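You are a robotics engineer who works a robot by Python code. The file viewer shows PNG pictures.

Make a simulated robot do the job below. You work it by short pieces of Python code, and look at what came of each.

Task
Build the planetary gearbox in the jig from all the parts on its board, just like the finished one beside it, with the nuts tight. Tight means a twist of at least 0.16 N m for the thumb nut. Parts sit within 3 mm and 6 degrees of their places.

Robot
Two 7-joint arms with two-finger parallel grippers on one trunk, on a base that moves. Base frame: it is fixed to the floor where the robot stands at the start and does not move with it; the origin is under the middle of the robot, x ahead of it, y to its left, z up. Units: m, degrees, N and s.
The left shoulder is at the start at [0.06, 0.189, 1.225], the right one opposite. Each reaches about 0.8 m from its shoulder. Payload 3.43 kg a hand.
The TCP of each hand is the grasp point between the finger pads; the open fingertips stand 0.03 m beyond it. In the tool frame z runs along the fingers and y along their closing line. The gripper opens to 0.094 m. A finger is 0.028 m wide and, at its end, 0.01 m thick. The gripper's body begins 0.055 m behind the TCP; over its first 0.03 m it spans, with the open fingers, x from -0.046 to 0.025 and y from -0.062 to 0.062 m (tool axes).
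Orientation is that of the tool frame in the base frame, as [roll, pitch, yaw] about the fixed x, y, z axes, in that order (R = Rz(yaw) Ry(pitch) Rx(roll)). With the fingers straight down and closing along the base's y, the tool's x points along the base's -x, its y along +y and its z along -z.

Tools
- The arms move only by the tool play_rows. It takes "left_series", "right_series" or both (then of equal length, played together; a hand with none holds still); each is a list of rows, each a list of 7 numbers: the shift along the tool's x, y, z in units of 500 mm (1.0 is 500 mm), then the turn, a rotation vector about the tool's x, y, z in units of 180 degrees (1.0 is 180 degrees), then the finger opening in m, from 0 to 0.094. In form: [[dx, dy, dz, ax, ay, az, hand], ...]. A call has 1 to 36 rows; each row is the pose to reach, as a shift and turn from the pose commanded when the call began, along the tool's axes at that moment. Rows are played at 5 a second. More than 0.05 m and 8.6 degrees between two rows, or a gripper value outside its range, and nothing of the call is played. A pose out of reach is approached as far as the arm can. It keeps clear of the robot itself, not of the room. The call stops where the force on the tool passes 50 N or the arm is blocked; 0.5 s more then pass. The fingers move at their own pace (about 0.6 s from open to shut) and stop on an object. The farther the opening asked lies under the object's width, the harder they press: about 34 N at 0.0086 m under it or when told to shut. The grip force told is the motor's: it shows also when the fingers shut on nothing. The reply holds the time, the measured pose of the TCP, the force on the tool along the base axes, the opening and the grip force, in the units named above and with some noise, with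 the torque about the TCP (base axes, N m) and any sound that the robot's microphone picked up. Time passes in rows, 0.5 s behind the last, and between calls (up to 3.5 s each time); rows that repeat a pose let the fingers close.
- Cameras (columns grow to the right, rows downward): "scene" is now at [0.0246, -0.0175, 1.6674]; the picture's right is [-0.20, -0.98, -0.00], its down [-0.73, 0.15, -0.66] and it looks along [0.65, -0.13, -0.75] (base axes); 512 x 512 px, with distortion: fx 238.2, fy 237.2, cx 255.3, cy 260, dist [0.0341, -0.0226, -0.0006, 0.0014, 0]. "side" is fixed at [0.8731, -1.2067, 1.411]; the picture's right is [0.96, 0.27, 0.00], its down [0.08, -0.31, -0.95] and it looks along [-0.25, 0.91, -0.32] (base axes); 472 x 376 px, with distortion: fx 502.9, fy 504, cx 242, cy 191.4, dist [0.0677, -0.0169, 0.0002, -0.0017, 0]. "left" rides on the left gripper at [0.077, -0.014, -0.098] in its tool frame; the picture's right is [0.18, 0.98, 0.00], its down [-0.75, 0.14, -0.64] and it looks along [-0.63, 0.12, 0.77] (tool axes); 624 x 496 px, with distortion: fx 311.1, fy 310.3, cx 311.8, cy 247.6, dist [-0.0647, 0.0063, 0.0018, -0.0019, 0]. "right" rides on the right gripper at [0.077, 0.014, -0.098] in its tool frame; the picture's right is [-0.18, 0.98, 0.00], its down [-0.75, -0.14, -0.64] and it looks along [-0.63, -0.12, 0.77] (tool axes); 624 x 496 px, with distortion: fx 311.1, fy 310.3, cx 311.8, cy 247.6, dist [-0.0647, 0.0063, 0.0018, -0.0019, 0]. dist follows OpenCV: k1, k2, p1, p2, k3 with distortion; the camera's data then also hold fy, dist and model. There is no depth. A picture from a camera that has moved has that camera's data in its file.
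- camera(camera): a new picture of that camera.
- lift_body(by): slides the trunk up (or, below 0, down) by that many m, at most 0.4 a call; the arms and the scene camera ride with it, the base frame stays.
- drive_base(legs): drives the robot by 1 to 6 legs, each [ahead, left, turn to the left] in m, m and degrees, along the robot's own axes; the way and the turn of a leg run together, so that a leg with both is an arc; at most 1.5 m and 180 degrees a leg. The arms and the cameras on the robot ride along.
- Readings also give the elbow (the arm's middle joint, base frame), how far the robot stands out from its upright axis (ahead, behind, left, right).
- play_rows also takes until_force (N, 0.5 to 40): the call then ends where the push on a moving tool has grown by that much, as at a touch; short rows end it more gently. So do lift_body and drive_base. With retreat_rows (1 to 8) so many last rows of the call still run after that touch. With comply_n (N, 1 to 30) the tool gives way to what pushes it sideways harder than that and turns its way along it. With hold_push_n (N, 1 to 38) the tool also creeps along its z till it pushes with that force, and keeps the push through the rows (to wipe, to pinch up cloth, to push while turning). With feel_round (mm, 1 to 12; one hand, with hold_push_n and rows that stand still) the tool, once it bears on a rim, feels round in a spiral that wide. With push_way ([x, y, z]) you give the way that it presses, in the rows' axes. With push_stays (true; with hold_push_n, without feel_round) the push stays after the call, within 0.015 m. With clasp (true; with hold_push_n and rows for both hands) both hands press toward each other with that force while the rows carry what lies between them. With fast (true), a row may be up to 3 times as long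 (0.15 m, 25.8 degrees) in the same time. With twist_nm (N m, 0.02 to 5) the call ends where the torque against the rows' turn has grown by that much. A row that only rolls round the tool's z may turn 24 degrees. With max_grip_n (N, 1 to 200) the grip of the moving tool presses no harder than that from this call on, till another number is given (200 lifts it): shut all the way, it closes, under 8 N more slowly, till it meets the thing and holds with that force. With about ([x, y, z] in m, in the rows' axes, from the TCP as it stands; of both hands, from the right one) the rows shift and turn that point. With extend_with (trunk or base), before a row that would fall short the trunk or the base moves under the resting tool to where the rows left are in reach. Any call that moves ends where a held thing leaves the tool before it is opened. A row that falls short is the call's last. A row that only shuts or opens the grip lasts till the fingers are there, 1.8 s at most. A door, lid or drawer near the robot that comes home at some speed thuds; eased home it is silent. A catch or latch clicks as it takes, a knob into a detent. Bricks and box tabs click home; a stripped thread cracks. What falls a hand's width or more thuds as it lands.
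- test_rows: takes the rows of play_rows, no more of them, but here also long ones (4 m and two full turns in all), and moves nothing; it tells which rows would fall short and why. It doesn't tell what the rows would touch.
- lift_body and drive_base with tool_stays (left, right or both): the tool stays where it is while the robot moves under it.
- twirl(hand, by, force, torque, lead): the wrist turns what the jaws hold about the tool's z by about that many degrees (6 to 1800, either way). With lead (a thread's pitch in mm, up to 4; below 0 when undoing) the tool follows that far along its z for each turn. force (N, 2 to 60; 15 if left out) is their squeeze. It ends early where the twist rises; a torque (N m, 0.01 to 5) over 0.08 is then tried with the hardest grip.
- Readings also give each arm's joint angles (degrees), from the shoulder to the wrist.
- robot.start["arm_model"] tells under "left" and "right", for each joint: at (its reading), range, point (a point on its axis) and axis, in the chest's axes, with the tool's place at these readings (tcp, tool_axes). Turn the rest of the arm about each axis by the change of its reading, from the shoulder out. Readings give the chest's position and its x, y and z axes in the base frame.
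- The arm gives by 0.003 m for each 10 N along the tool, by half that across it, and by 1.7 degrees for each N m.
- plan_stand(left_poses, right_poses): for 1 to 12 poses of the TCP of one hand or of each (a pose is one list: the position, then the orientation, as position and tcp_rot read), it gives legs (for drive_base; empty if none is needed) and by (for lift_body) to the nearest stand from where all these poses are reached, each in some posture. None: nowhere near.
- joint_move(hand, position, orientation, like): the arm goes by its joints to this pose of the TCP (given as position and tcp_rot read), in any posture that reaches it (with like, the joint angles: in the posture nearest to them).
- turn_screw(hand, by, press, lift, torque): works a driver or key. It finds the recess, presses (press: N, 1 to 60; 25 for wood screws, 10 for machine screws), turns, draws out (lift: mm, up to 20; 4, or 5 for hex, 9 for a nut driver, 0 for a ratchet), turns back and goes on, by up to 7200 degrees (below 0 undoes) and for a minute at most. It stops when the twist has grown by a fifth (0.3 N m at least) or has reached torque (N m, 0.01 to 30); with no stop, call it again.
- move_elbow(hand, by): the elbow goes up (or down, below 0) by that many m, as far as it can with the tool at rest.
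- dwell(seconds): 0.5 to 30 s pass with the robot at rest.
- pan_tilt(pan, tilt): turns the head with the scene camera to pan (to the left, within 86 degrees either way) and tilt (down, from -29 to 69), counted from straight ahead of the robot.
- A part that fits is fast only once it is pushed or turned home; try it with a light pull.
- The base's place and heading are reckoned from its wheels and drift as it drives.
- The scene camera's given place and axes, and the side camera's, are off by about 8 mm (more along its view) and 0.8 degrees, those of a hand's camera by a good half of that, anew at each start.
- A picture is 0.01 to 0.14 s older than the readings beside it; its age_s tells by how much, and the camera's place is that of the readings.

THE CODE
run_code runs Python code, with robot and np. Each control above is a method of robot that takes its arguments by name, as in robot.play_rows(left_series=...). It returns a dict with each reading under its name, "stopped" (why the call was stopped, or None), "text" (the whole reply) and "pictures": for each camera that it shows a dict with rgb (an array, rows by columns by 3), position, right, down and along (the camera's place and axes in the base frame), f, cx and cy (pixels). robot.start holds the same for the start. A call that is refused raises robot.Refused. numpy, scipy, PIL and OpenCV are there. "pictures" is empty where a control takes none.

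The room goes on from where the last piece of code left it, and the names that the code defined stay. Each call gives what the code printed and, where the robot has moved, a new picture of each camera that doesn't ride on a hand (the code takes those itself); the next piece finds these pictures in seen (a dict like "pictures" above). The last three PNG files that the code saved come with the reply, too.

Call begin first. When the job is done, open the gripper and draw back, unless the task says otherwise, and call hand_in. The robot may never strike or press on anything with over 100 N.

Request:
begin()

```text
The code runs in /workdir/runs/start0.
time: 0.0
left_position: [0.2786, 0.0682, 1.2077]
left_tcp_rot: [-180.0, 0.0, 179.9]
left_force: [-0.4, 0.5, -1.2]
left_wrist_torque: [0.0, -0.02, 0.02]
left_gripper_width: 0.094
left_finger_force: 0.0
left_joint angles: [-28.9, -6.9, 4.3, 128.2, 0.0, 54.3, 28.9]
left_elbow: [0.0675, 0.186, 1.5433]
right_position: [0.3391, -0.2362, 1.1328]
right_tcp_rot: [180.0, 0.0, -179.9]
right_force: [-0.5, -0.6, 0.9]
right_wrist_torque: [-0.01, -0.03, 0.01]
right_gripper_width: 0.0939
right_finger_force: 0.0
right_joint angles: [9.5, 2.5, 13.6, 124.5, 0.0, 39.4, -9.5]
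right_elbow: [0.1421, -0.2007, 1.5242]
trunk travel left (down, up): [-0.797, 0.193]
robot x, y, heading: [-0.003, -0.0029, -0.0]
stands out: [0.387, 0.23, 0.277, 0.298]
chest position: [0.0012, 0.0, 1.2245]
chest axes: [[1.0, 0.0, -0.0006], [0.0, 1.0, 0.0003], [0.0006, -0.0003, 1.0]]
head pan, tilt: [-11.5, 48.5]
at 0 s; pictures: scene, side
```

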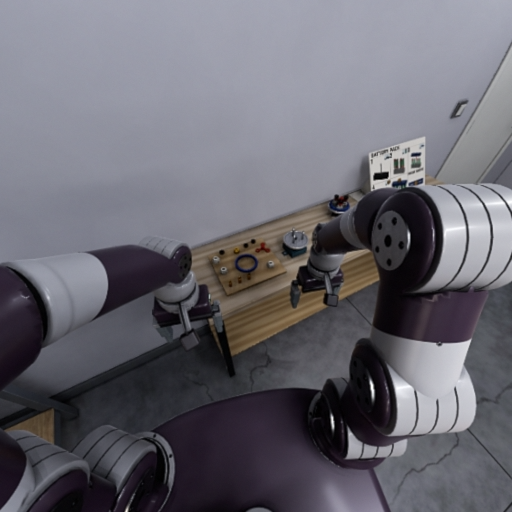

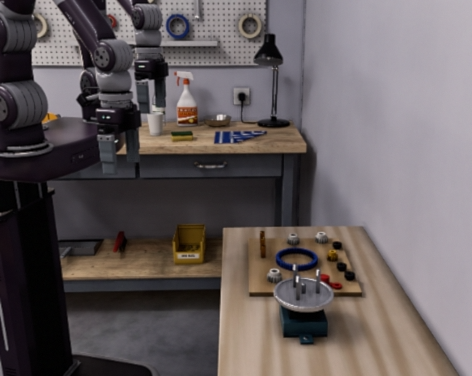

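```python
from PIL import Image
import cv2, json
print(robot.start.keys())
print(json.dumps(robot.start['arm_model'],default=lambda o:np.array(o).tolist()))
for k,p in robot.start['pictures'].items():
    print(k,{a:b for a,b in p.items() if a!='rgb'})
im=Image.fromarray(robot.start['pictures']['scene']['rgb']).crop((180,120,460,340)).resize((1120,880),Image.LANCZOS); im.save('a.png')
im=Image.fromarray(robot.start['pictures']['side']['rgb']).crop((200,200,472,376)).resize((1088,704),Image.LANCZOS); im.save('b.png')
print([m for m in dir(robot) if not m.startswith('_')])
```

```text
dict_keys(['stopped', 'text', 'time', 'left_position', 'left_tcp_rot', 'left_force', 'left_wrist_torque', 'left_gripper_width', 'left_finger_force', 'left_joint angles', 'left_elbow', 'right_position', 'right_tcp_rot', 'right_force', 'right_wrist_torque', 'right_gripper_width', 'right_finger_force', 'right_joint angles', 'right_elbow', 'trunk travel left (down, up)', 'robot x, y, heading', 'stands out', 'chest position', 'chest axes', 'head pan, tilt', 'pictures', 'arm_model'])
{"left": {"at": [-28.89, -6.92, 4.35, 128.23, 0.0, 54.34, 28.89], "range": [[-129.0, 129.0], [-18.0, 155.0], [-26.0, 95.0], [2.0, 147.0], [-164.0, 164.0], [-115.0, 55.0], [-172.0, 172.0]], "point": [[0.0593, 0.1892, -0.0996], [0.0593, 0.1892, 0.0004], [0.0424, 0.1985, 0.158], [0.0664, 0.1853, 0.3181], [0.1457, 0.1415, 0.2959], [0.2766, 0.0693, 0.1888], [0.2767, 0.0693, 0.1188]], "axis": [[-0.0006, 0.0003, 1.0], [0.4832, 0.8755, 0.0], [0.4832, 0.8755, 0.0], [0.4832, 0.8755, 0.0], [-0.7118, 0.3928, 0.5823], [0.4832, 0.8755, 0.0], [-0.0007, 0.0004, 1.0]], "slides": [false, false, false, false, false, false, false], "tcp": [0.2768, 0.0692, -0.0162], "tool_axes": [[-1.0, 0.0001, -0.0007], [0.0001, 1.0, -0.0004], [0.0007, -0.0004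, -1.0]]}, "right": {"at": [9.45, 2.51, 13.62, 124.46, -0.01, 39.4, -9.45], "range": [[-129.0, 129.0], [-18.0, 155.0], [-26.0, 95.0], [2.0, 147.0], [-164.0, 164.0], [-115.0, 55.0], [-172.0, 172.0]], "point": [[0.0593, -0.1885, -0.0995], [0.0593, -0.1884, 0.0005], [0.066, -0.1895, 0.1591], [0.1423, -0.2022, 0.302], [0.223, -0.2156, 0.2572], [0.3382, -0.2348, 0.1152], [0.3383, -0.2349, 0.0452]], "axis": [[0.0006, -0.0003, -1.0], [0.1642, 0.9864, -0.0002], [0.1642, 0.9864, -0.0002], [0.1642, 0.9864, -0.0002], [0.6266, -0.1045, -0.7723], [0.1641, 0.9864, -0.0003], [0.0007, -0.0005, -1.0]], "slides": [false, false, false, false, false, false, false], "tcp": [0.3384, -0.2349, -0.0898], "tool_axes": [[-1.0, -0.0001, -0.0007], [-0.0001, 1.0, -0.0005], [0.0007, -0.0005, -1.0]]}}
scene {'position': array([ 0.0246, -0.0175,  1.6674]), 'right': array([-1.988e-01, -9.800e-01, -2.000e-04]), 'down': array([-0.7339,  0.149 , -0.6627]), 'along': array([ 0.6495, -0.1316, -0.7489]), 'f': 238.2, 'cx': 255.3, 'cy': 260.0, 'fy': 237.2, 'dist': array([ 0.0341, -0.0226, -0.0006,  0.0014,  0.    ]), 'model': 'radial', 'age_s': 0.02}
right {'position': array([ 0.2635, -0.2214,  1.2308]), 'right': array([ 1.839e-01,  9.829e-01, -2.000e-04]), 'down': array([ 0.7542, -0.141 ,  0.6412]), 'along': array([ 0.6303, -0.118 , -0.7673]), 'f': 311.1, 'cx': 311.8, 'cy': 247.6, 'fy': 310.3, 'dist': array([-0.0647,  0.0063,  0.0018, -0.0019,  0.    ]), 'model': 'radial', 'age_s': 0.048}
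left {'position': array([0.1997, 0.0545, 1.3053]), 'right': array([-1.837e-01,  9.829e-01, -3.000e-04]), 'down': array([0.7535, 0.1411, 0.6421]), 'along': array([ 0.6312,  0.1177, -0.7667]), 'f': 311.1, 'cx': 311.8, 'cy': 247.6, 'fy': 310.3, 'dist': array([-0.0647,  0.0063,  0.0018, -0.0019,  0.    ]), 'model': 'radial', 'age_s': 0.05}
side {'position': array([ 0.8731, -1.2067,  1.411 ]), 'right': array([0.9638, 0.2667, 0.    ]), 'down': array([ 0.0848, -0.3065, -0.9481]), 'along': array([-0.2528,  0.9138, -0.318 ]), 'f': 502.9, 'cx': 242.0, 'cy': 191.4, 'fy': 504.0, 'dist': array([ 0.0677, -0.0169,  0.0002, -0.0017,  0.    ]), 'model': 'radial', 'age_s': 0.062}
['Refused', 'start']
at 0 s; pictures: a.png, b.png
```

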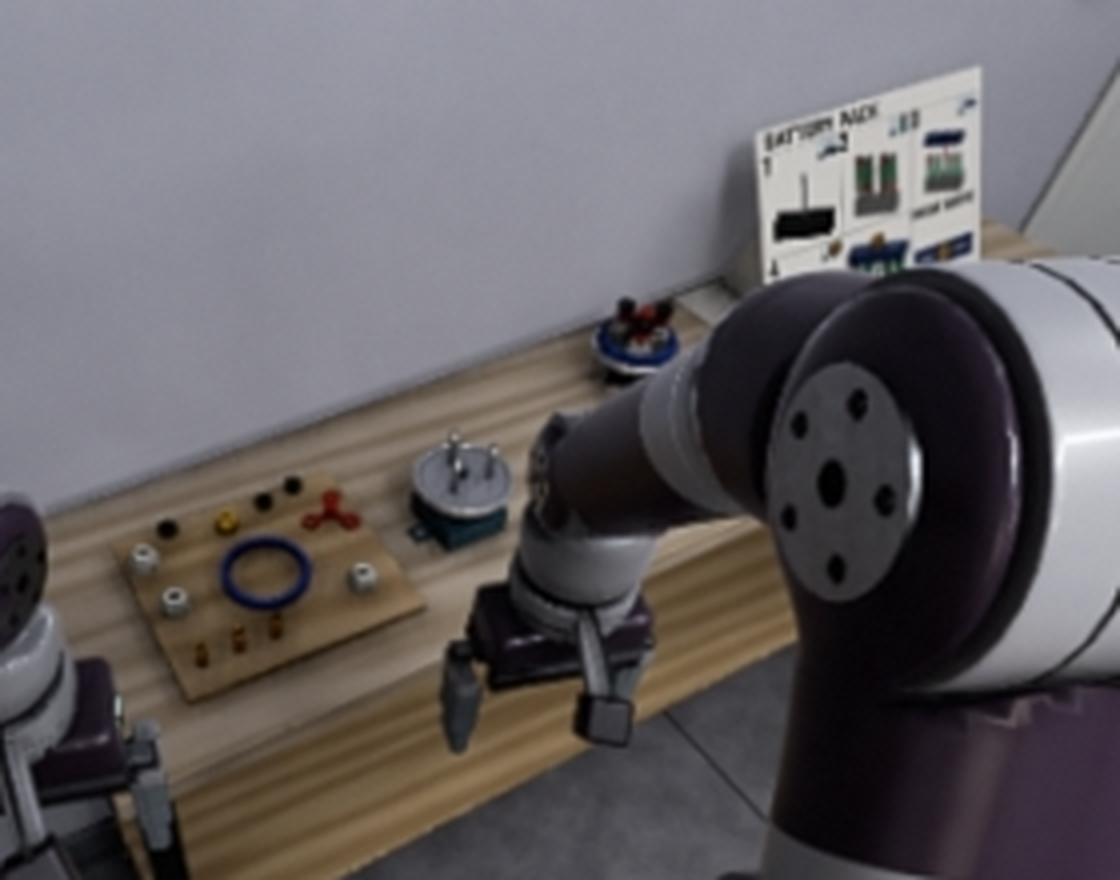

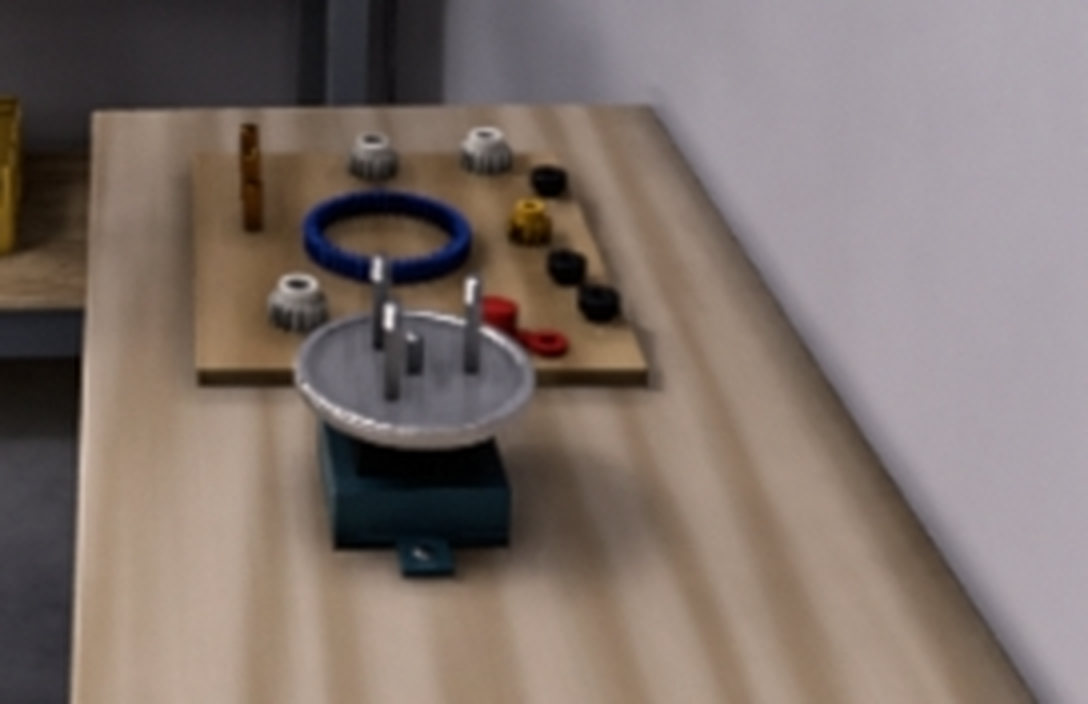

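```python
from scipy.spatial.transform import Rotation as Rot
np.set_printoptions(precision=4,suppress=True,linewidth=150)
def K(p): return np.array([[p['f'],0,p['cx']],[0,p['fy'],p['cy']],[0,0,1.]])
def Rc(p):
    M=np.array([p['right'],p['down'],p['along']]).T
    u,s,vt=np.linalg.svd(M); return u@vt
def ray(p,uv):
    n=cv2.undistortPointsIter(np.array([[uv]],float),K(p),np.array(p['dist']),None,None,(cv2.TERM_CRITERIA_COUNT|cv2.TERM_CRITERIA_EPS,50,1e-10))[0,0] if hasattr(cv2,'undistortPointsIter') else cv2.undistortPoints(np.array([[uv]],float),K(p),np.array(p['dist']))[0,0]
    d=Rc(p)@np.array([n[0],n[1],1]); return np.array(p['position']),d/np.linalg.norm(d)
def onz(p,uv,z):
    o,d=ray(p,uv); return o+d*(z-o[2])/d[2]
def proj(p,X):
    X=np.atleast_2d(np.array(X,float)); Y=(X-p['position'])@Rc(p)
    return cv2.projectPoints(Y,np.zeros(3),np.zeros(3),K(p),np.array(p['dist']))[0][:,0,:]
def tri(obs):
    A=np.zeros((3,3));b=np.zeros(3)
    for p,uv in obs:
        o,d=ray(p,uv);M=np.eye(3)-np.outer(d,d);A+=M;b+=M@o
    X=np.linalg.solve(A,b); return X,[np.round(proj(p,X)[0]-uv,1) for p,uv in obs]
S=robot.start['pictures']
def sc(u,v): return (180+u/4-.5,120+v/4-.5)
def sd(u,v): return (200+u/4-.5,200+v/4-.5)
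for n,a,b in [('ring',(266,573),(388,234)),('sun',(226,520),(530,210)),('plate',(462,480),(414,372)),('corner',(426,605),(197,372)),('corner2',(190,698),(195,153)),('tablec',(115,795),(93,112))]:
    print(n,tri([(S['scene'],sc(*a)),(S['side'],sd(*b))]))
print(onz(S['scene'],sc(637,340),0.83))
Image.fromarray(np.hstack([S['left']['rgb'],S['right']['rgb']])).save('a.png')
```

```text
ring (array([ 0.7062, -0.1134,  0.8735]), [array([-0.1, -0.1]), array([-0.2,  0.2])])
sun (array([ 0.7862, -0.0811,  0.8843]), [array([-0.2, -0.3]), array([-0.5,  0.4])])
plate (array([ 0.7581, -0.3498,  0.92  ]), [array([0.1, 0.1]), array([ 0.3, -0.2])])
corner (array([ 0.6332, -0.2778,  0.8617]), [array([0.3, 0.4]), array([ 0.9, -0.5])])
corner2 (array([ 0.5613, -0.0123,  0.8677]), [array([0.2, 0.3]), array([ 0.5, -0.3])])
tablec (array([0.4696, 0.0663, 0.8583]), [array([1. , 1.5]), array([ 2. , -1.2])])
[ 1.0814 -0.7312  0.83  ]
at 0 s; pictures: a.png
```

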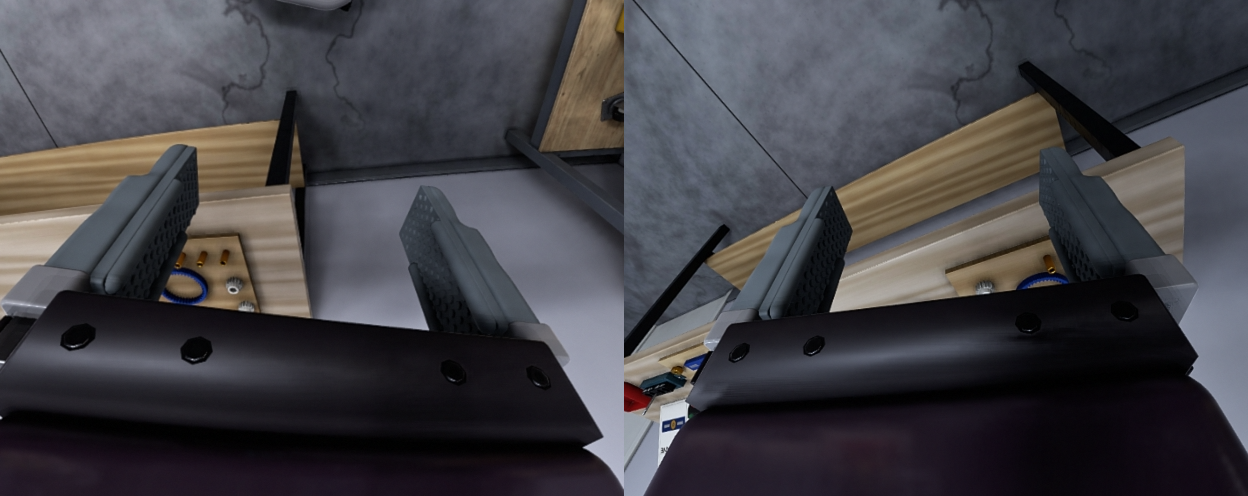

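```python
import time
print(onz(S['scene'],sc(637,340),0.92))
for uv in [(93,112),(72,700),(652,105),(1035,700)]: print(onz(S['side'],sd(*uv),0.856))
r=robot.drive_base(legs=[[0,0,15.3],[0.06,-0.55,0]])
print(r['text'])
```

```text
[ 0.9679 -0.6545  0.92  ]
[0.4652 0.0614 0.856 ]
[ 0.647  -0.5412  0.856 ]
[0.8487 0.1818 0.856 ]
[ 1.0296 -0.4311  0.856 ]
time: 4.2
left_position: [0.4607, -0.3917, 1.2066]
left_tcp_rot: [-179.9, 0.0, -164.5]
left_force: [0.3, -0.8, -0.5]
left_wrist_torque: [0.01, 0.03, -0.01]
left_gripper_width: 0.094
left_finger_force: 0.1
left_joint angles: [-28.9, -7.0, 4.4, 128.3, 0.0, 54.4, 29.0]
left_elbow: [0.2264, -0.3368, 1.5403]
right_position: [0.6003, -0.6682, 1.1343]
right_tcp_rot: [-179.9, 0.0, -164.4]
right_force: [-0.3, -0.3, 0.3]
right_wrist_torque: [-0.01, -0.01, 0.04]
right_gripper_width: 0.0939
right_finger_force: 0.0
right_joint angles: [9.4, 2.5, 13.6, 124.4, 0.0, 39.5, -9.5]
right_elbow: [0.4051, -0.6908, 1.527]
trunk travel left (down, up): [-0.797, 0.193]
robot x, y, heading: [0.2111, -0.5324, 15.2]
stands out: [0.387, 0.262, 0.279, 0.296]
chest position: [0.211, -0.5327, 1.2234]
chest axes: [[0.9638, 0.2667, -0.0004], [-0.2667, 0.9638, -0.0013], [0.0, 0.0013, 1.0]]
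head pan, tilt: [-11.5, 48.5]
at 4 s; pictures: scene, side
```

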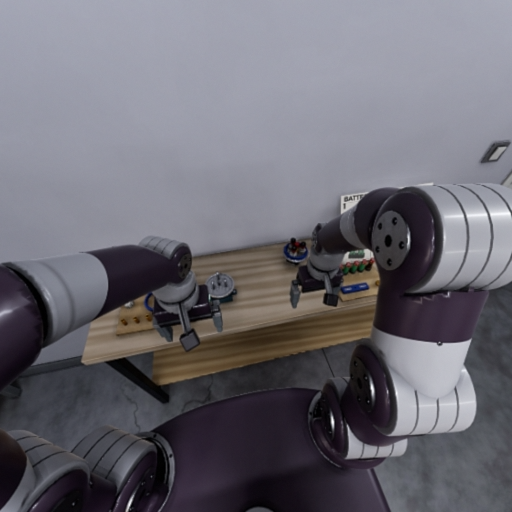

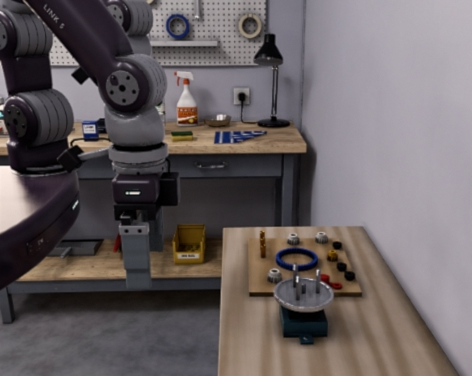

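```python
import pickle
LAST={'r':r}
def RM(rpy): return Rot.from_euler('xyz',rpy,degrees=True).as_matrix()
def pose(h,r=None):
    r=r or LAST['r']; return np.array(r[h+'_position'],float),RM(r[h+'_tcp_rot'])
def Rdown(yaw,pitch=0,roll=0):
    # yaw 0: camera on the -x side looking +x ; pitch>0: fingers point forward
    return Rot.from_euler('z',yaw,degrees=True).as_matrix()@Rot.from_euler('y',-pitch,degrees=True).as_matrix()@Rot.from_euler('x',roll,degrees=True).as_matrix()@np.diag([-1.,1,-1])
CMD={}; GRIP={'left':0.094,'right':0.094}
def sync(h): CMD[h]=pose(h)
def brief(r,h):
    s=f"t{r['time']} pos {np.array(r[h+'_position'])} rot {r[h+'_tcp_rot']} F {r[h+'_force']} T {r[h+'_wrist_torque']} w {r[h+'_gripper_width']} ff {r[h+'_finger_force']}"
    if r['stopped']: s+=' STOPPED: '+str(r['stopped'])
    ex=[l for l in r['text'].split('\n') if l.strip() and not any(l.startswith(k) for k in ['time:','left_','right_','trunk travel','robot x','stands out','chest ','head pan'])]
    if ex: s+=' | '+' ; '.join(ex)
    return s
def mkrows(h,way,step=0.03,astep=7.0):
    p0,R0=CMD[h]; rows=[]; pa,Ra=p0,R0
    for (p,R,g) in way:
        rv=Rot.from_matrix(Ra.T@R).as_rotvec()
        n=max(1,int(np.ceil(np.linalg.norm(p-pa)/step-1e-6)),int(np.ceil(np.degrees(np.linalg.norm(rv))/astep-1e-6)))
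        for i in range(1,n+1):
            pi=pa+(p-pa)*i/n; Ri=Ra@Rot.from_rotvec(rv*i/n).as_matrix()
            rows.append((pi,Ri,g))
        pa,Ra=p,R
    return rows
def enc(h,rows):
    p0,R0=CMD[h]
    return [[float(x) for x in list(R0.T@(p-p0)/0.5)+list(Rot.from_matrix(R0.T@R).as_rotvec()/np.pi)+[g]] for p,R,g in rows]
def play(h,rows,verbose=True,**kw):
    r=None
    while rows:
        n=36
        # keep the turn of one call under 170 deg
        for i,(p,R,g) in enumerate(rows[:36]):
            if Rot.from_matrix(CMD[h][1].T@R).magnitude()>np.radians(170): n=i;break
        ch,rows=rows[:n],rows[n:]
        r=robot.play_rows(**{h+'_series':enc(h,ch)},**kw); LAST['r']=r
        GRIP[h]=ch[-1][2]
        pm,Rm=pose(h)
        if r['stopped'] or any(k in kw for k in('hold_push_n','comply_n')) or np.linalg.norm(pm-ch[-1][0])>0.01:
            sync(h)
            if r['stopped'] or rows:
                break
        else: CMD[h]=(ch[-1][0].copy(),ch[-1][1].copy())
    if verbose or r['stopped']: print(brief(r,h))
    return r
def move(h,p=None,R=None,g=None,d=None,step=0.03,astep=7.0,hold=0,verbose=True,**kw):
    p=CMD[h][0] if p is None else np.array(p,float); R=CMD[h][1] if R is None else R; g=GRIP[h] if g is None else g
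    if d is not None: p=p+np.array(d,float)
    rows=mkrows(h,[(p,R,g)],step,astep); rows+= [rows[-1]]*hold
    return play(h,rows,verbose,**kw)
def test(h,p,R):
    rows=mkrows(h,[(np.array(p,float),R,GRIP[h])],0.1,30)
    return robot.test_rows(**{h+'_series':enc(h,rows)})['text']
PICS={}
def snap(h,name=None):
    r=robot.camera(camera=h); p=r['pictures'][h]
    if h+'_position' in r: LAST['r']=r; p['tool']=pose(h,r) if h in('left','right') else None
    if name: PICS[name]=p
    return p
def save(p,fn='a.png',box=None,s=2):
    im=Image.fromarray(p['rgb'] if isinstance(p,dict) else p)
    if box: im=im.crop(box)
    im.resize((int(im.width*s),int(im.height*s)),Image.LANCZOS).save(fn)
sync('left');sync('right')
print(test('right',[0.90,-0.675,1.08],Rdown(16,10)))
r=robot.camera(camera='right'); print(r['text'], r.keys())
```

```text
every row is in reach
taken dict_keys(['stopped', 'text', 'taken', 'pictures'])
at 4 s; pictures: scene, side
```

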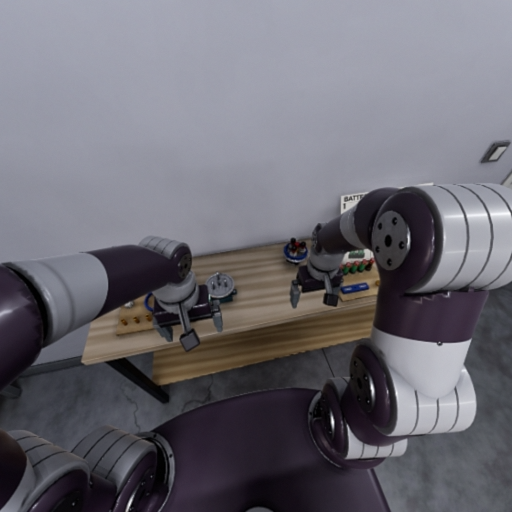

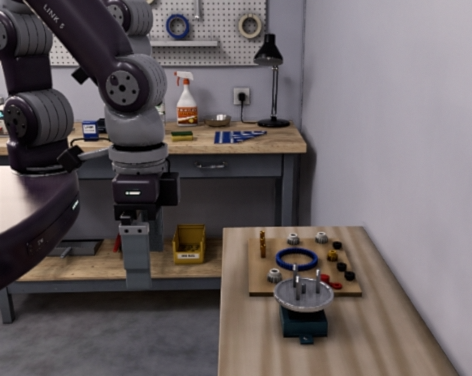

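```python
def snap(h,name=None):
    r=robot.camera(camera=h); p=r['pictures'][h]
    if h in CMD: p['cmd']=(CMD[h][0].copy(),CMD[h][1].copy()); p['tool']=pose(h); p['hand']=h
    if name: PICS[name]=p
    return p
move('right',[0.92,-0.668,1.08],Rdown(16,15),hold=2)
p=snap('right','f1'); save(p,'a.png',s=2)
print({a:b for a,b in p.items() if a!='rgb'})
```

```text
t7.8 pos [ 0.9197 -0.6677  1.0829] rot [179.8, 15.0, -164.0] F [0.0, -1.3, 0.6] T [0.03, -0.02, -0.01] w 0.0939 ff 0.0 | right joints allow a turn about the tool's z of: [190.0, -150.0]
{'position': array([ 0.8205, -0.6816,  1.1556]), 'right': array([-0.0982,  0.9939,  0.05  ]), 'down': array([0.5786, 0.0161, 0.8154]), 'along': array([ 0.8096,  0.109 , -0.5766]), 'f': 311.1, 'cx': 311.8, 'cy': 247.6, 'fy': 310.3, 'dist': array([-0.0647,  0.0063,  0.0018, -0.0019,  0.    ]), 'model': 'radial', 'age_s': 0.027, 'cmd': (array([ 0.92 , -0.668,  1.08 ]), array([[-0.9285, -0.2756,  0.2488],
       [-0.2662,  0.9613,  0.0713],
       [-0.2588,  0.    , -0.9659]])), 'tool': (array([ 0.9197, -0.6677,  1.0829]), array([[-0.9285, -0.2765,  0.2478],
       [-0.2662,  0.961 ,  0.0747],
       [-0.2588,  0.0034, -0.9659]])), 'hand': 'right'}
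at 8 s; pictures: scene, side, a.png
```

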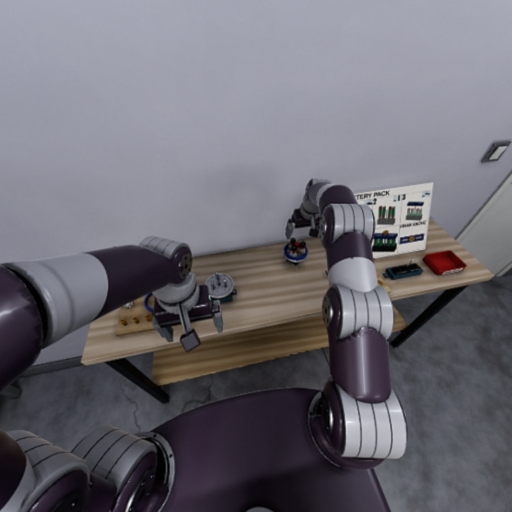

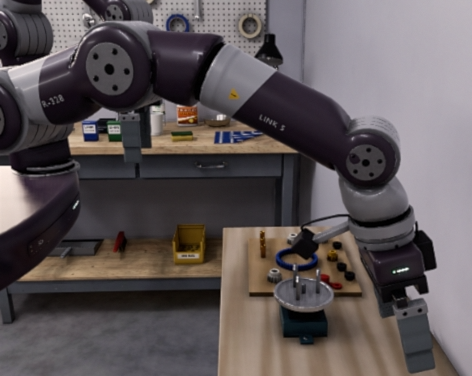

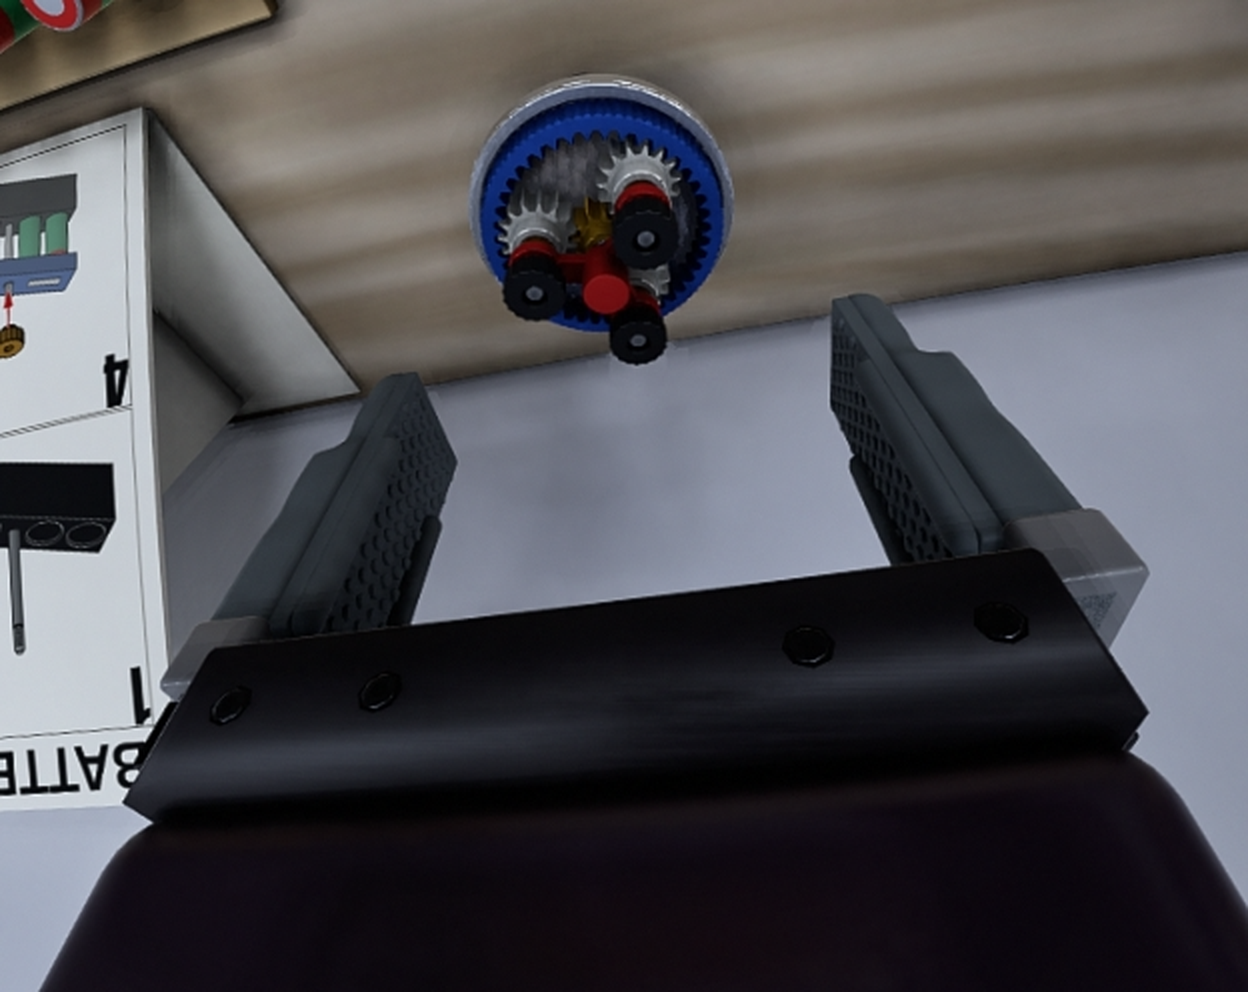

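```python
print(onz(p,(302,103),0.92))
move('right',[0.925,-0.665,1.02],Rdown(16,15),hold=2)
p=snap('right','f2'); save(np.rot90(p['rgb'],2),'a.png',box=(130,200,480,496),s=3.5)
print(test('right',[0.89,-0.675,0.99],Rdown(16,45)))
```

```text
[ 0.952  -0.6645  0.92  ]
t9.0 pos [ 0.9241 -0.6649  1.0201] rot [179.8, 15.0, -164.0] F [-0.2, -0.3, -0.1] T [-0.02, -0.02, -0.04] w 0.0939 ff 0.0 | right joints allow a turn about the tool's z of: [190.0, -150.0]
every row is in reach
at 9 s; pictures: scene, side, a.png
```

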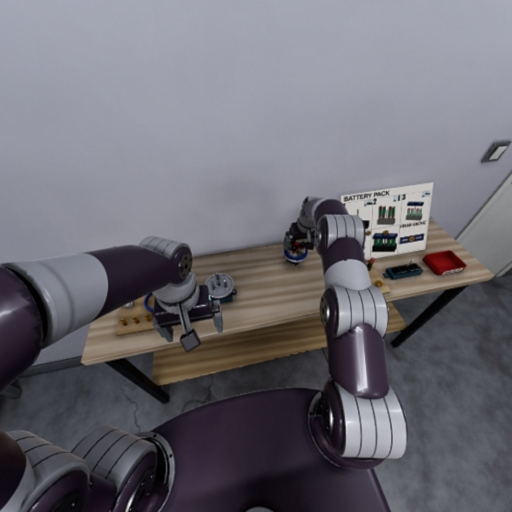

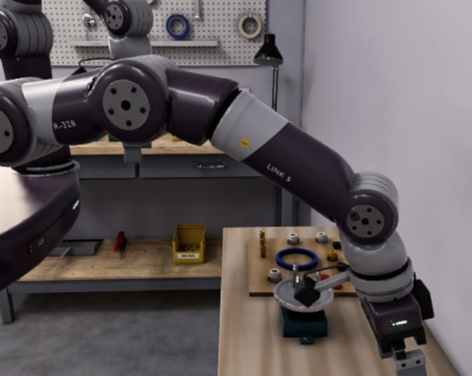

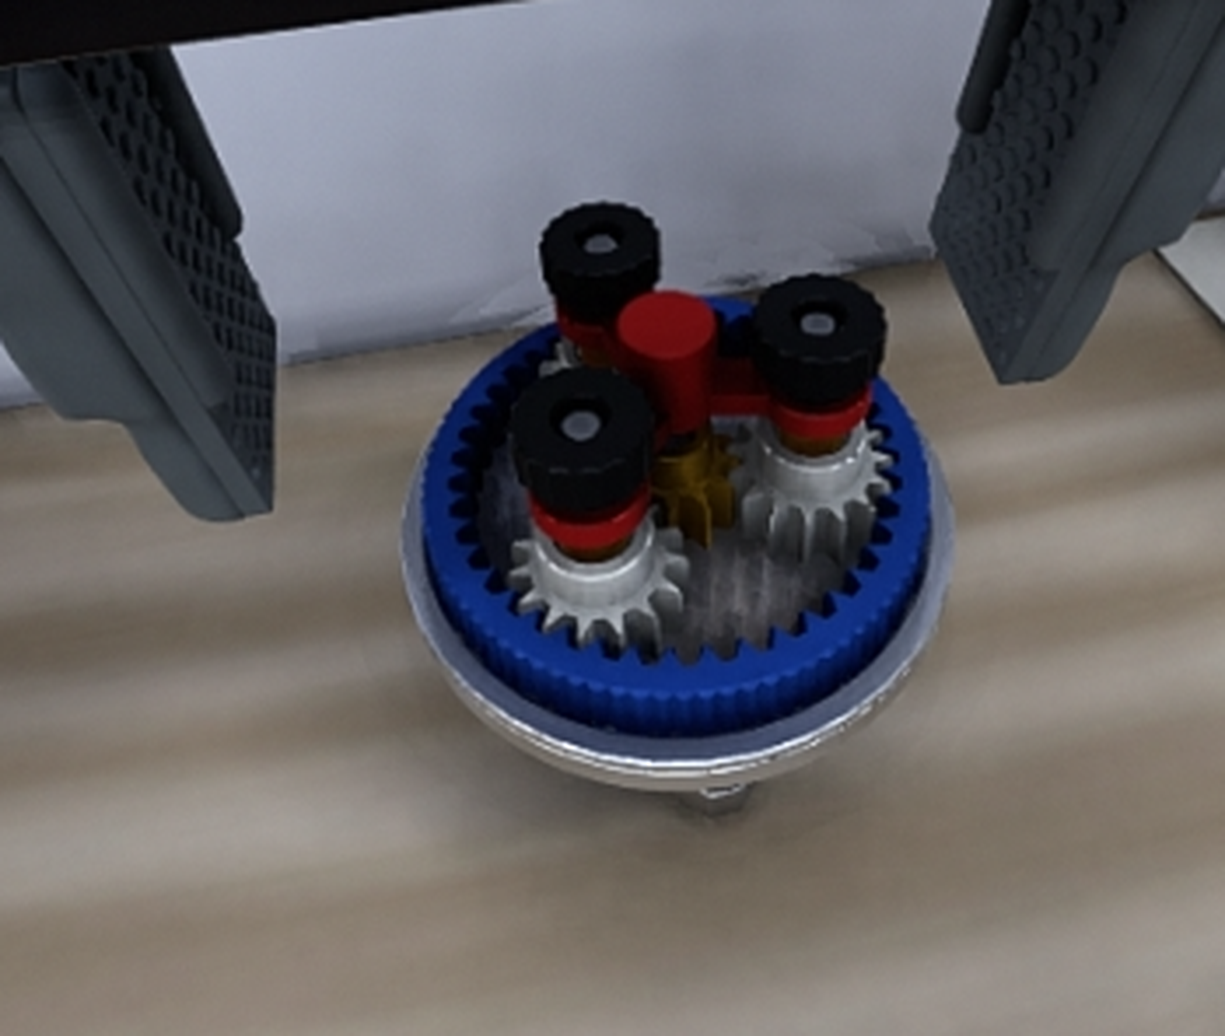

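```python
move('right',[0.885,-0.677,1.03],Rdown(16,30),verbose=False)
move('right',[0.885,-0.677,0.985],Rdown(16,55),hold=2)
p=snap('right','f3'); save(np.rot90(p['rgb'],2),'a.png',box=(130,200,480,496),s=3.5)
```

```text
t11.5 pos [ 0.8867 -0.6784  0.9841] rot [179.9, 54.8, -164.2] F [0.5, -0.3, -0.9] T [0.03, -0.03, 0.03] w 0.0939 ff 0.2 | right joints allow a turn about the tool's z of: [340.0, -40.0]
at 12 s; pictures: scene, side, a.png
```

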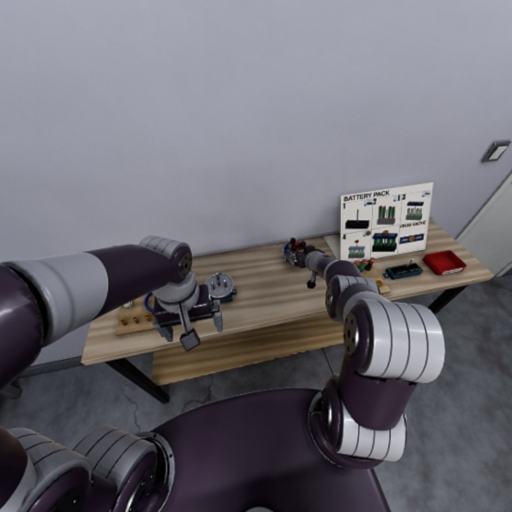

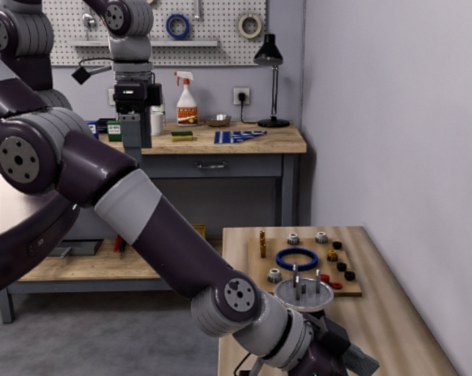

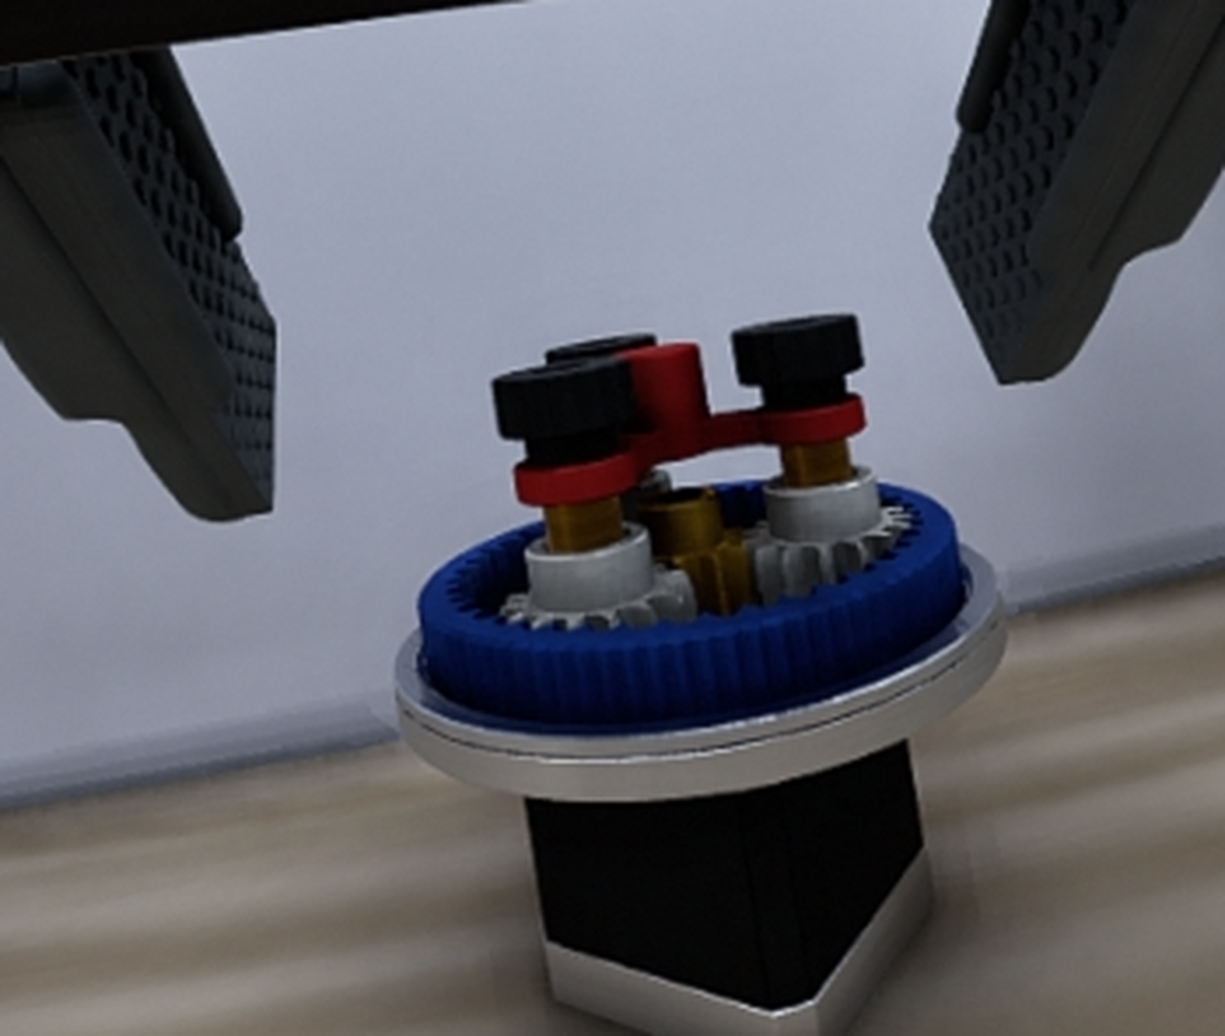

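```python
move('right',[0.885,-0.677,1.04],Rdown(16,25),verbose=False)
move('right',[0.95,-0.66,1.02],Rdown(16,-10),hold=2)
p=snap('right','f4'); save(np.rot90(p['rgb'],2),'a.png',box=(130,200,480,496),s=3.5)
move('right',[0.90,-0.66,1.10],Rdown(16,0),verbose=False)
move('right',[0.62,-0.66,1.13],Rdown(16,0),hold=1)
print(LAST['r']['text'])
```

```text
t14.0 pos [ 0.9147 -0.6704  1.032 ] rot [180.0, 9.1, -163.9] F [0.6, 0.3, -0.7] T [0.0, 0.0, -0.02] w 0.0939 ff 0.0 | right hand out of reach, approached as far as the arm can: row 3 (row 3: joint 6 at its end (1 is at the shoulder); short by 0.01 m and 5.0 degrees) ; right joints allow a turn about the tool's z of: [180.0, -150.0]
t17.1 pos [ 0.6188 -0.6627  1.1325] rot [179.7, 0.0, -164.2] F [0.8, 0.3, -0.3] T [0.04, 0.03, 0.0] w 0.0939 ff 0.0 | right joints allow a turn about the tool's z of: [180.0, -160.0]
time: 17.1
left_position: [0.4611, -0.3942, 1.2077]
left_tcp_rot: [-179.9, -0.1, -164.5]
left_force: [-0.5, 0.3, 0.8]
left_wrist_torque: [0.01, -0.02, 0.0]
left_gripper_width: 0.094
left_finger_force: 0.0
left_joint angles: [-29.0, -7.0, 4.6, 128.1, 0.0, 54.4, 29.0]
left_elbow: [0.2254, -0.3335, 1.5423]
right_position: [0.6188, -0.6627, 1.1325]
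right_tcp_rot: [179.7, 0.0, -164.2]
right_force: [0.8, 0.3, -0.3]
right_wrist_torque: [0.04, 0.03, 0.0]
right_gripper_width: 0.0939
right_finger_force: 0.0
right_joint angles: [8.6, 13.3, -0.9, 128.9, 0.4, 38.6, -9.4]
right_elbow: [0.4264, -0.6883, 1.5304]
right joints allow a turn about the tool's z of: [180.0, -160.0]
trunk travel left (down, up): [-0.797, 0.193]
robot x, y, heading: [0.211, -0.5322, 15.2]
stands out: [0.405, 0.262, 0.278, 0.295]
chest position: [0.2121, -0.5329, 1.225]
chest axes: [[0.9638, 0.2667, -0.0007], [-0.2667, 0.9638, 0.0003], [0.0007, -0.0001, 1.0]]
head pan, tilt: [-11.5, 48.5]
at 17 s; pictures: scene, side, a.png
```

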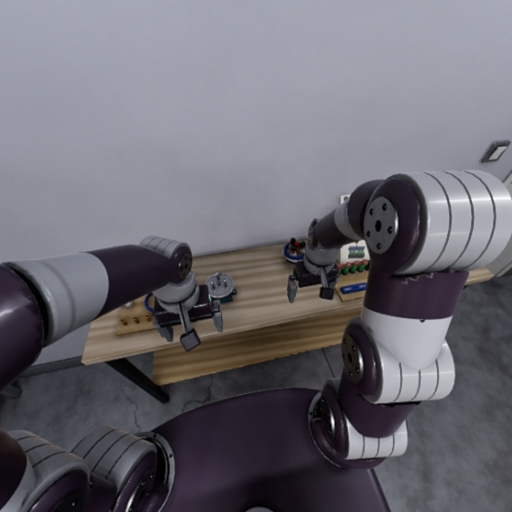

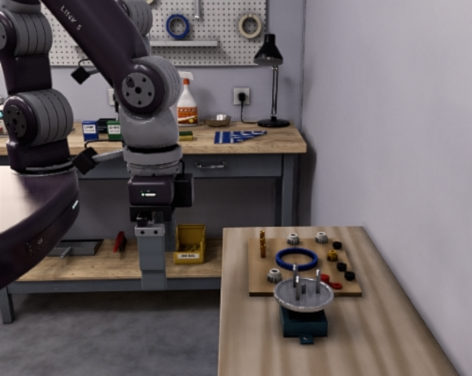

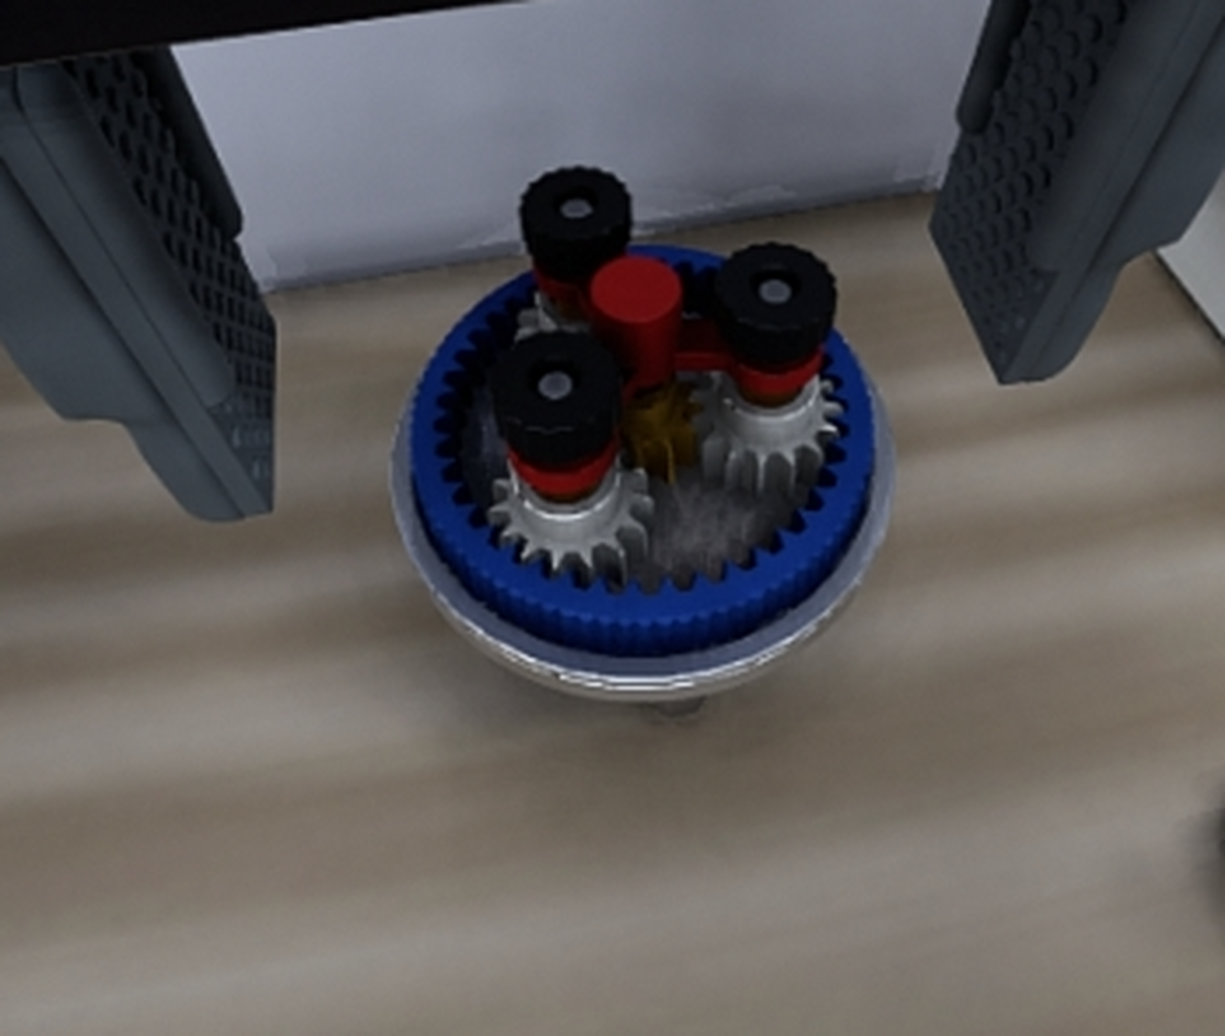

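```python
r=robot.drive_base(legs=[[0,0,1.6],[0.0,0.36,0],[0.09,0,0]]); LAST['r']=r
print(r['text']); sync('left');sync('right')
for P in [(0.758,-0.35,0.95),(0.758,-0.35,1.1),(0.78,0.01,0.89),(0.78,0.01,1.05),(0.85,-0.17,0.89),(0.85,-0.17,1.05),(0.6,-0.05,0.9),(0.6,-0.05,1.05)]:
    print(P,test('right',P,Rdown(16.8)))
```

```text
time: 21.1
left_position: [0.4367, -0.0081, 1.2065]
left_tcp_rot: [-180.0, 0.0, -163.0]
left_force: [-0.4, -0.5, -0.1]
left_wrist_torque: [0.01, -0.02, 0.03]
left_gripper_width: 0.094
left_finger_force: 0.0
left_joint angles: [-29.0, -7.1, 4.6, 128.2, 0.0, 54.4, 29.0]
left_elbow: [0.1991, 0.0429, 1.5436]
right_position: [0.6009, -0.2725, 1.1315]
right_tcp_rot: [179.9, -0.1, -162.6]
right_force: [-0.5, 0.3, 0.1]
right_wrist_torque: [-0.02, 0.01, 0.01]
right_gripper_width: 0.0939
right_finger_force: 0.0
right_joint angles: [8.4, 13.3, -0.9, 128.9, 0.2, 38.8, -8.9]
right_elbow: [0.4064, -0.3022, 1.5292]
trunk travel left (down, up): [-0.797, 0.193]
robot x, y, heading: [0.1898, -0.1572, 16.8]
stands out: [0.405, 0.262, 0.277, 0.295]
chest position: [0.1903, -0.1551, 1.2245]
chest axes: [[0.9561, 0.2929, -0.0004], [-0.2929, 0.9561, 0.0004], [0.0005, -0.0002, 1.0]]
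head pan, tilt: [-11.5, 48.5]
(0.758, -0.35, 0.95) every row is in reach
(0.758, -0.35, 1.1) every row is in reach
(0.78, 0.01, 0.89) right hand would fall short: row 5 (row 5: joint 6 at its end (1 is at the shoulder); short by 0.02 m and 0.0 degrees; no clear posture reaches the last pose from here; it does with the base 0.1 m ahead and 0.0 to the left; it does with the tool turned by [13.0, -7.0, 0.0] degrees about the base axes; with extend_with the robot looks for a place from which the rows are in reach)
(0.78, 0.01, 1.05) right hand would fall short: row 4 (row 4: joint 6 at its end (1 is at the shoulder); short by 0.074 m and 0.0 degrees; no clear posture reaches the last pose from here; it does with the base 0.1 m ahead and 0.0 to the left; it does with the tool turned by [13.0, -7.0, 0.0] degrees about the base axes; with extend_with the robot looks for a place from which the rows are in reach)
(0.85, -0.17, 0.89) right hand would fall short: row 4 (row 4: joint 6 at its end (1 is at the shoulder); short by 0.004 m and 0.0 degrees; no clear posture reaches the last pose from here; it does with the base 0.1 m ahead and 0.0 to the left; it does with the tool turned by [13.0, -7.0, 0.0] degrees about the base axes; with extend_with the robot looks for a place from which the rows are in reach)
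(0.85, -0.17, 1.05) right hand would fall short: row 3 (row 3: joint 6 at its end (1 is at the shoulder); short by 0.056 m and 0.0 degrees; no clear posture reaches the last pose from here; it does with the base 0.1 m ahead and 0.0 to the left; it does with the tool turned by [13.0, -7.0, 0.0] degrees about the base axes; with extend_with the robot looks for a place from which the rows are in reach)
(0.6, -0.05, 0.9) every row is in reach
(0.6, -0.05, 1.05) every row is in reach
at 21 s; pictures: scene, side
```

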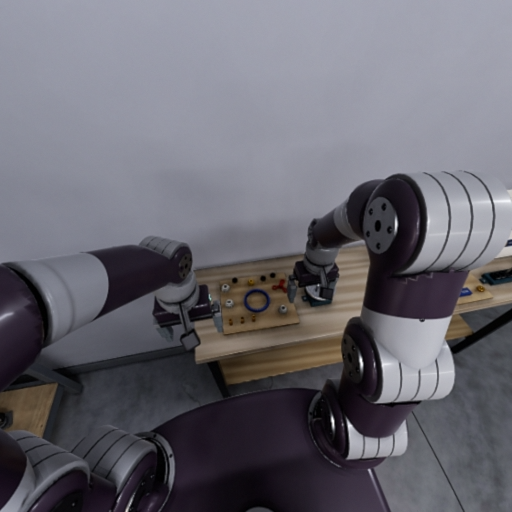

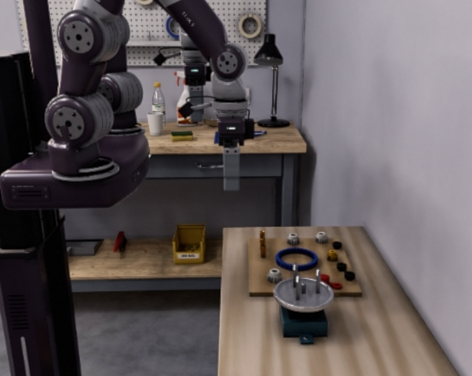

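```python
nv=np.array([np.cos(np.radians(16.8)),np.sin(np.radians(16.8)),0]); tv=np.array([-nv[1],nv[0],0])
def NT(n,t,z): return n*nv+t*tv+np.array([0,0,z])
def toNT(P): return np.array([P@nv,P@tv,P[2]])
move('right',NT(0.62,-0.32,1.10),Rdown(16.8,0),hold=2)
p=snap('right','b1'); save(np.rot90(p['rgb'],2),'a.png',box=(0,180,624,496),s=2.2)
move('left',R=Rdown(16.8,-0),d=[0,0,0],verbose=False)
q=snap('left'); save(q,'b.png',s=1.5)
```

```text
t23.1 pos [ 0.6872 -0.1248  1.0998] rot [179.8, 0.0, -163.1] F [-0.2, 0.0, 0.1] T [0.03, 0.01, 0.0] w 0.0939 ff 0.0 | right joints allow a turn about the tool's z of: [160.0, -180.0]
at 24 s; pictures: scene, side, a.png, b.png
```

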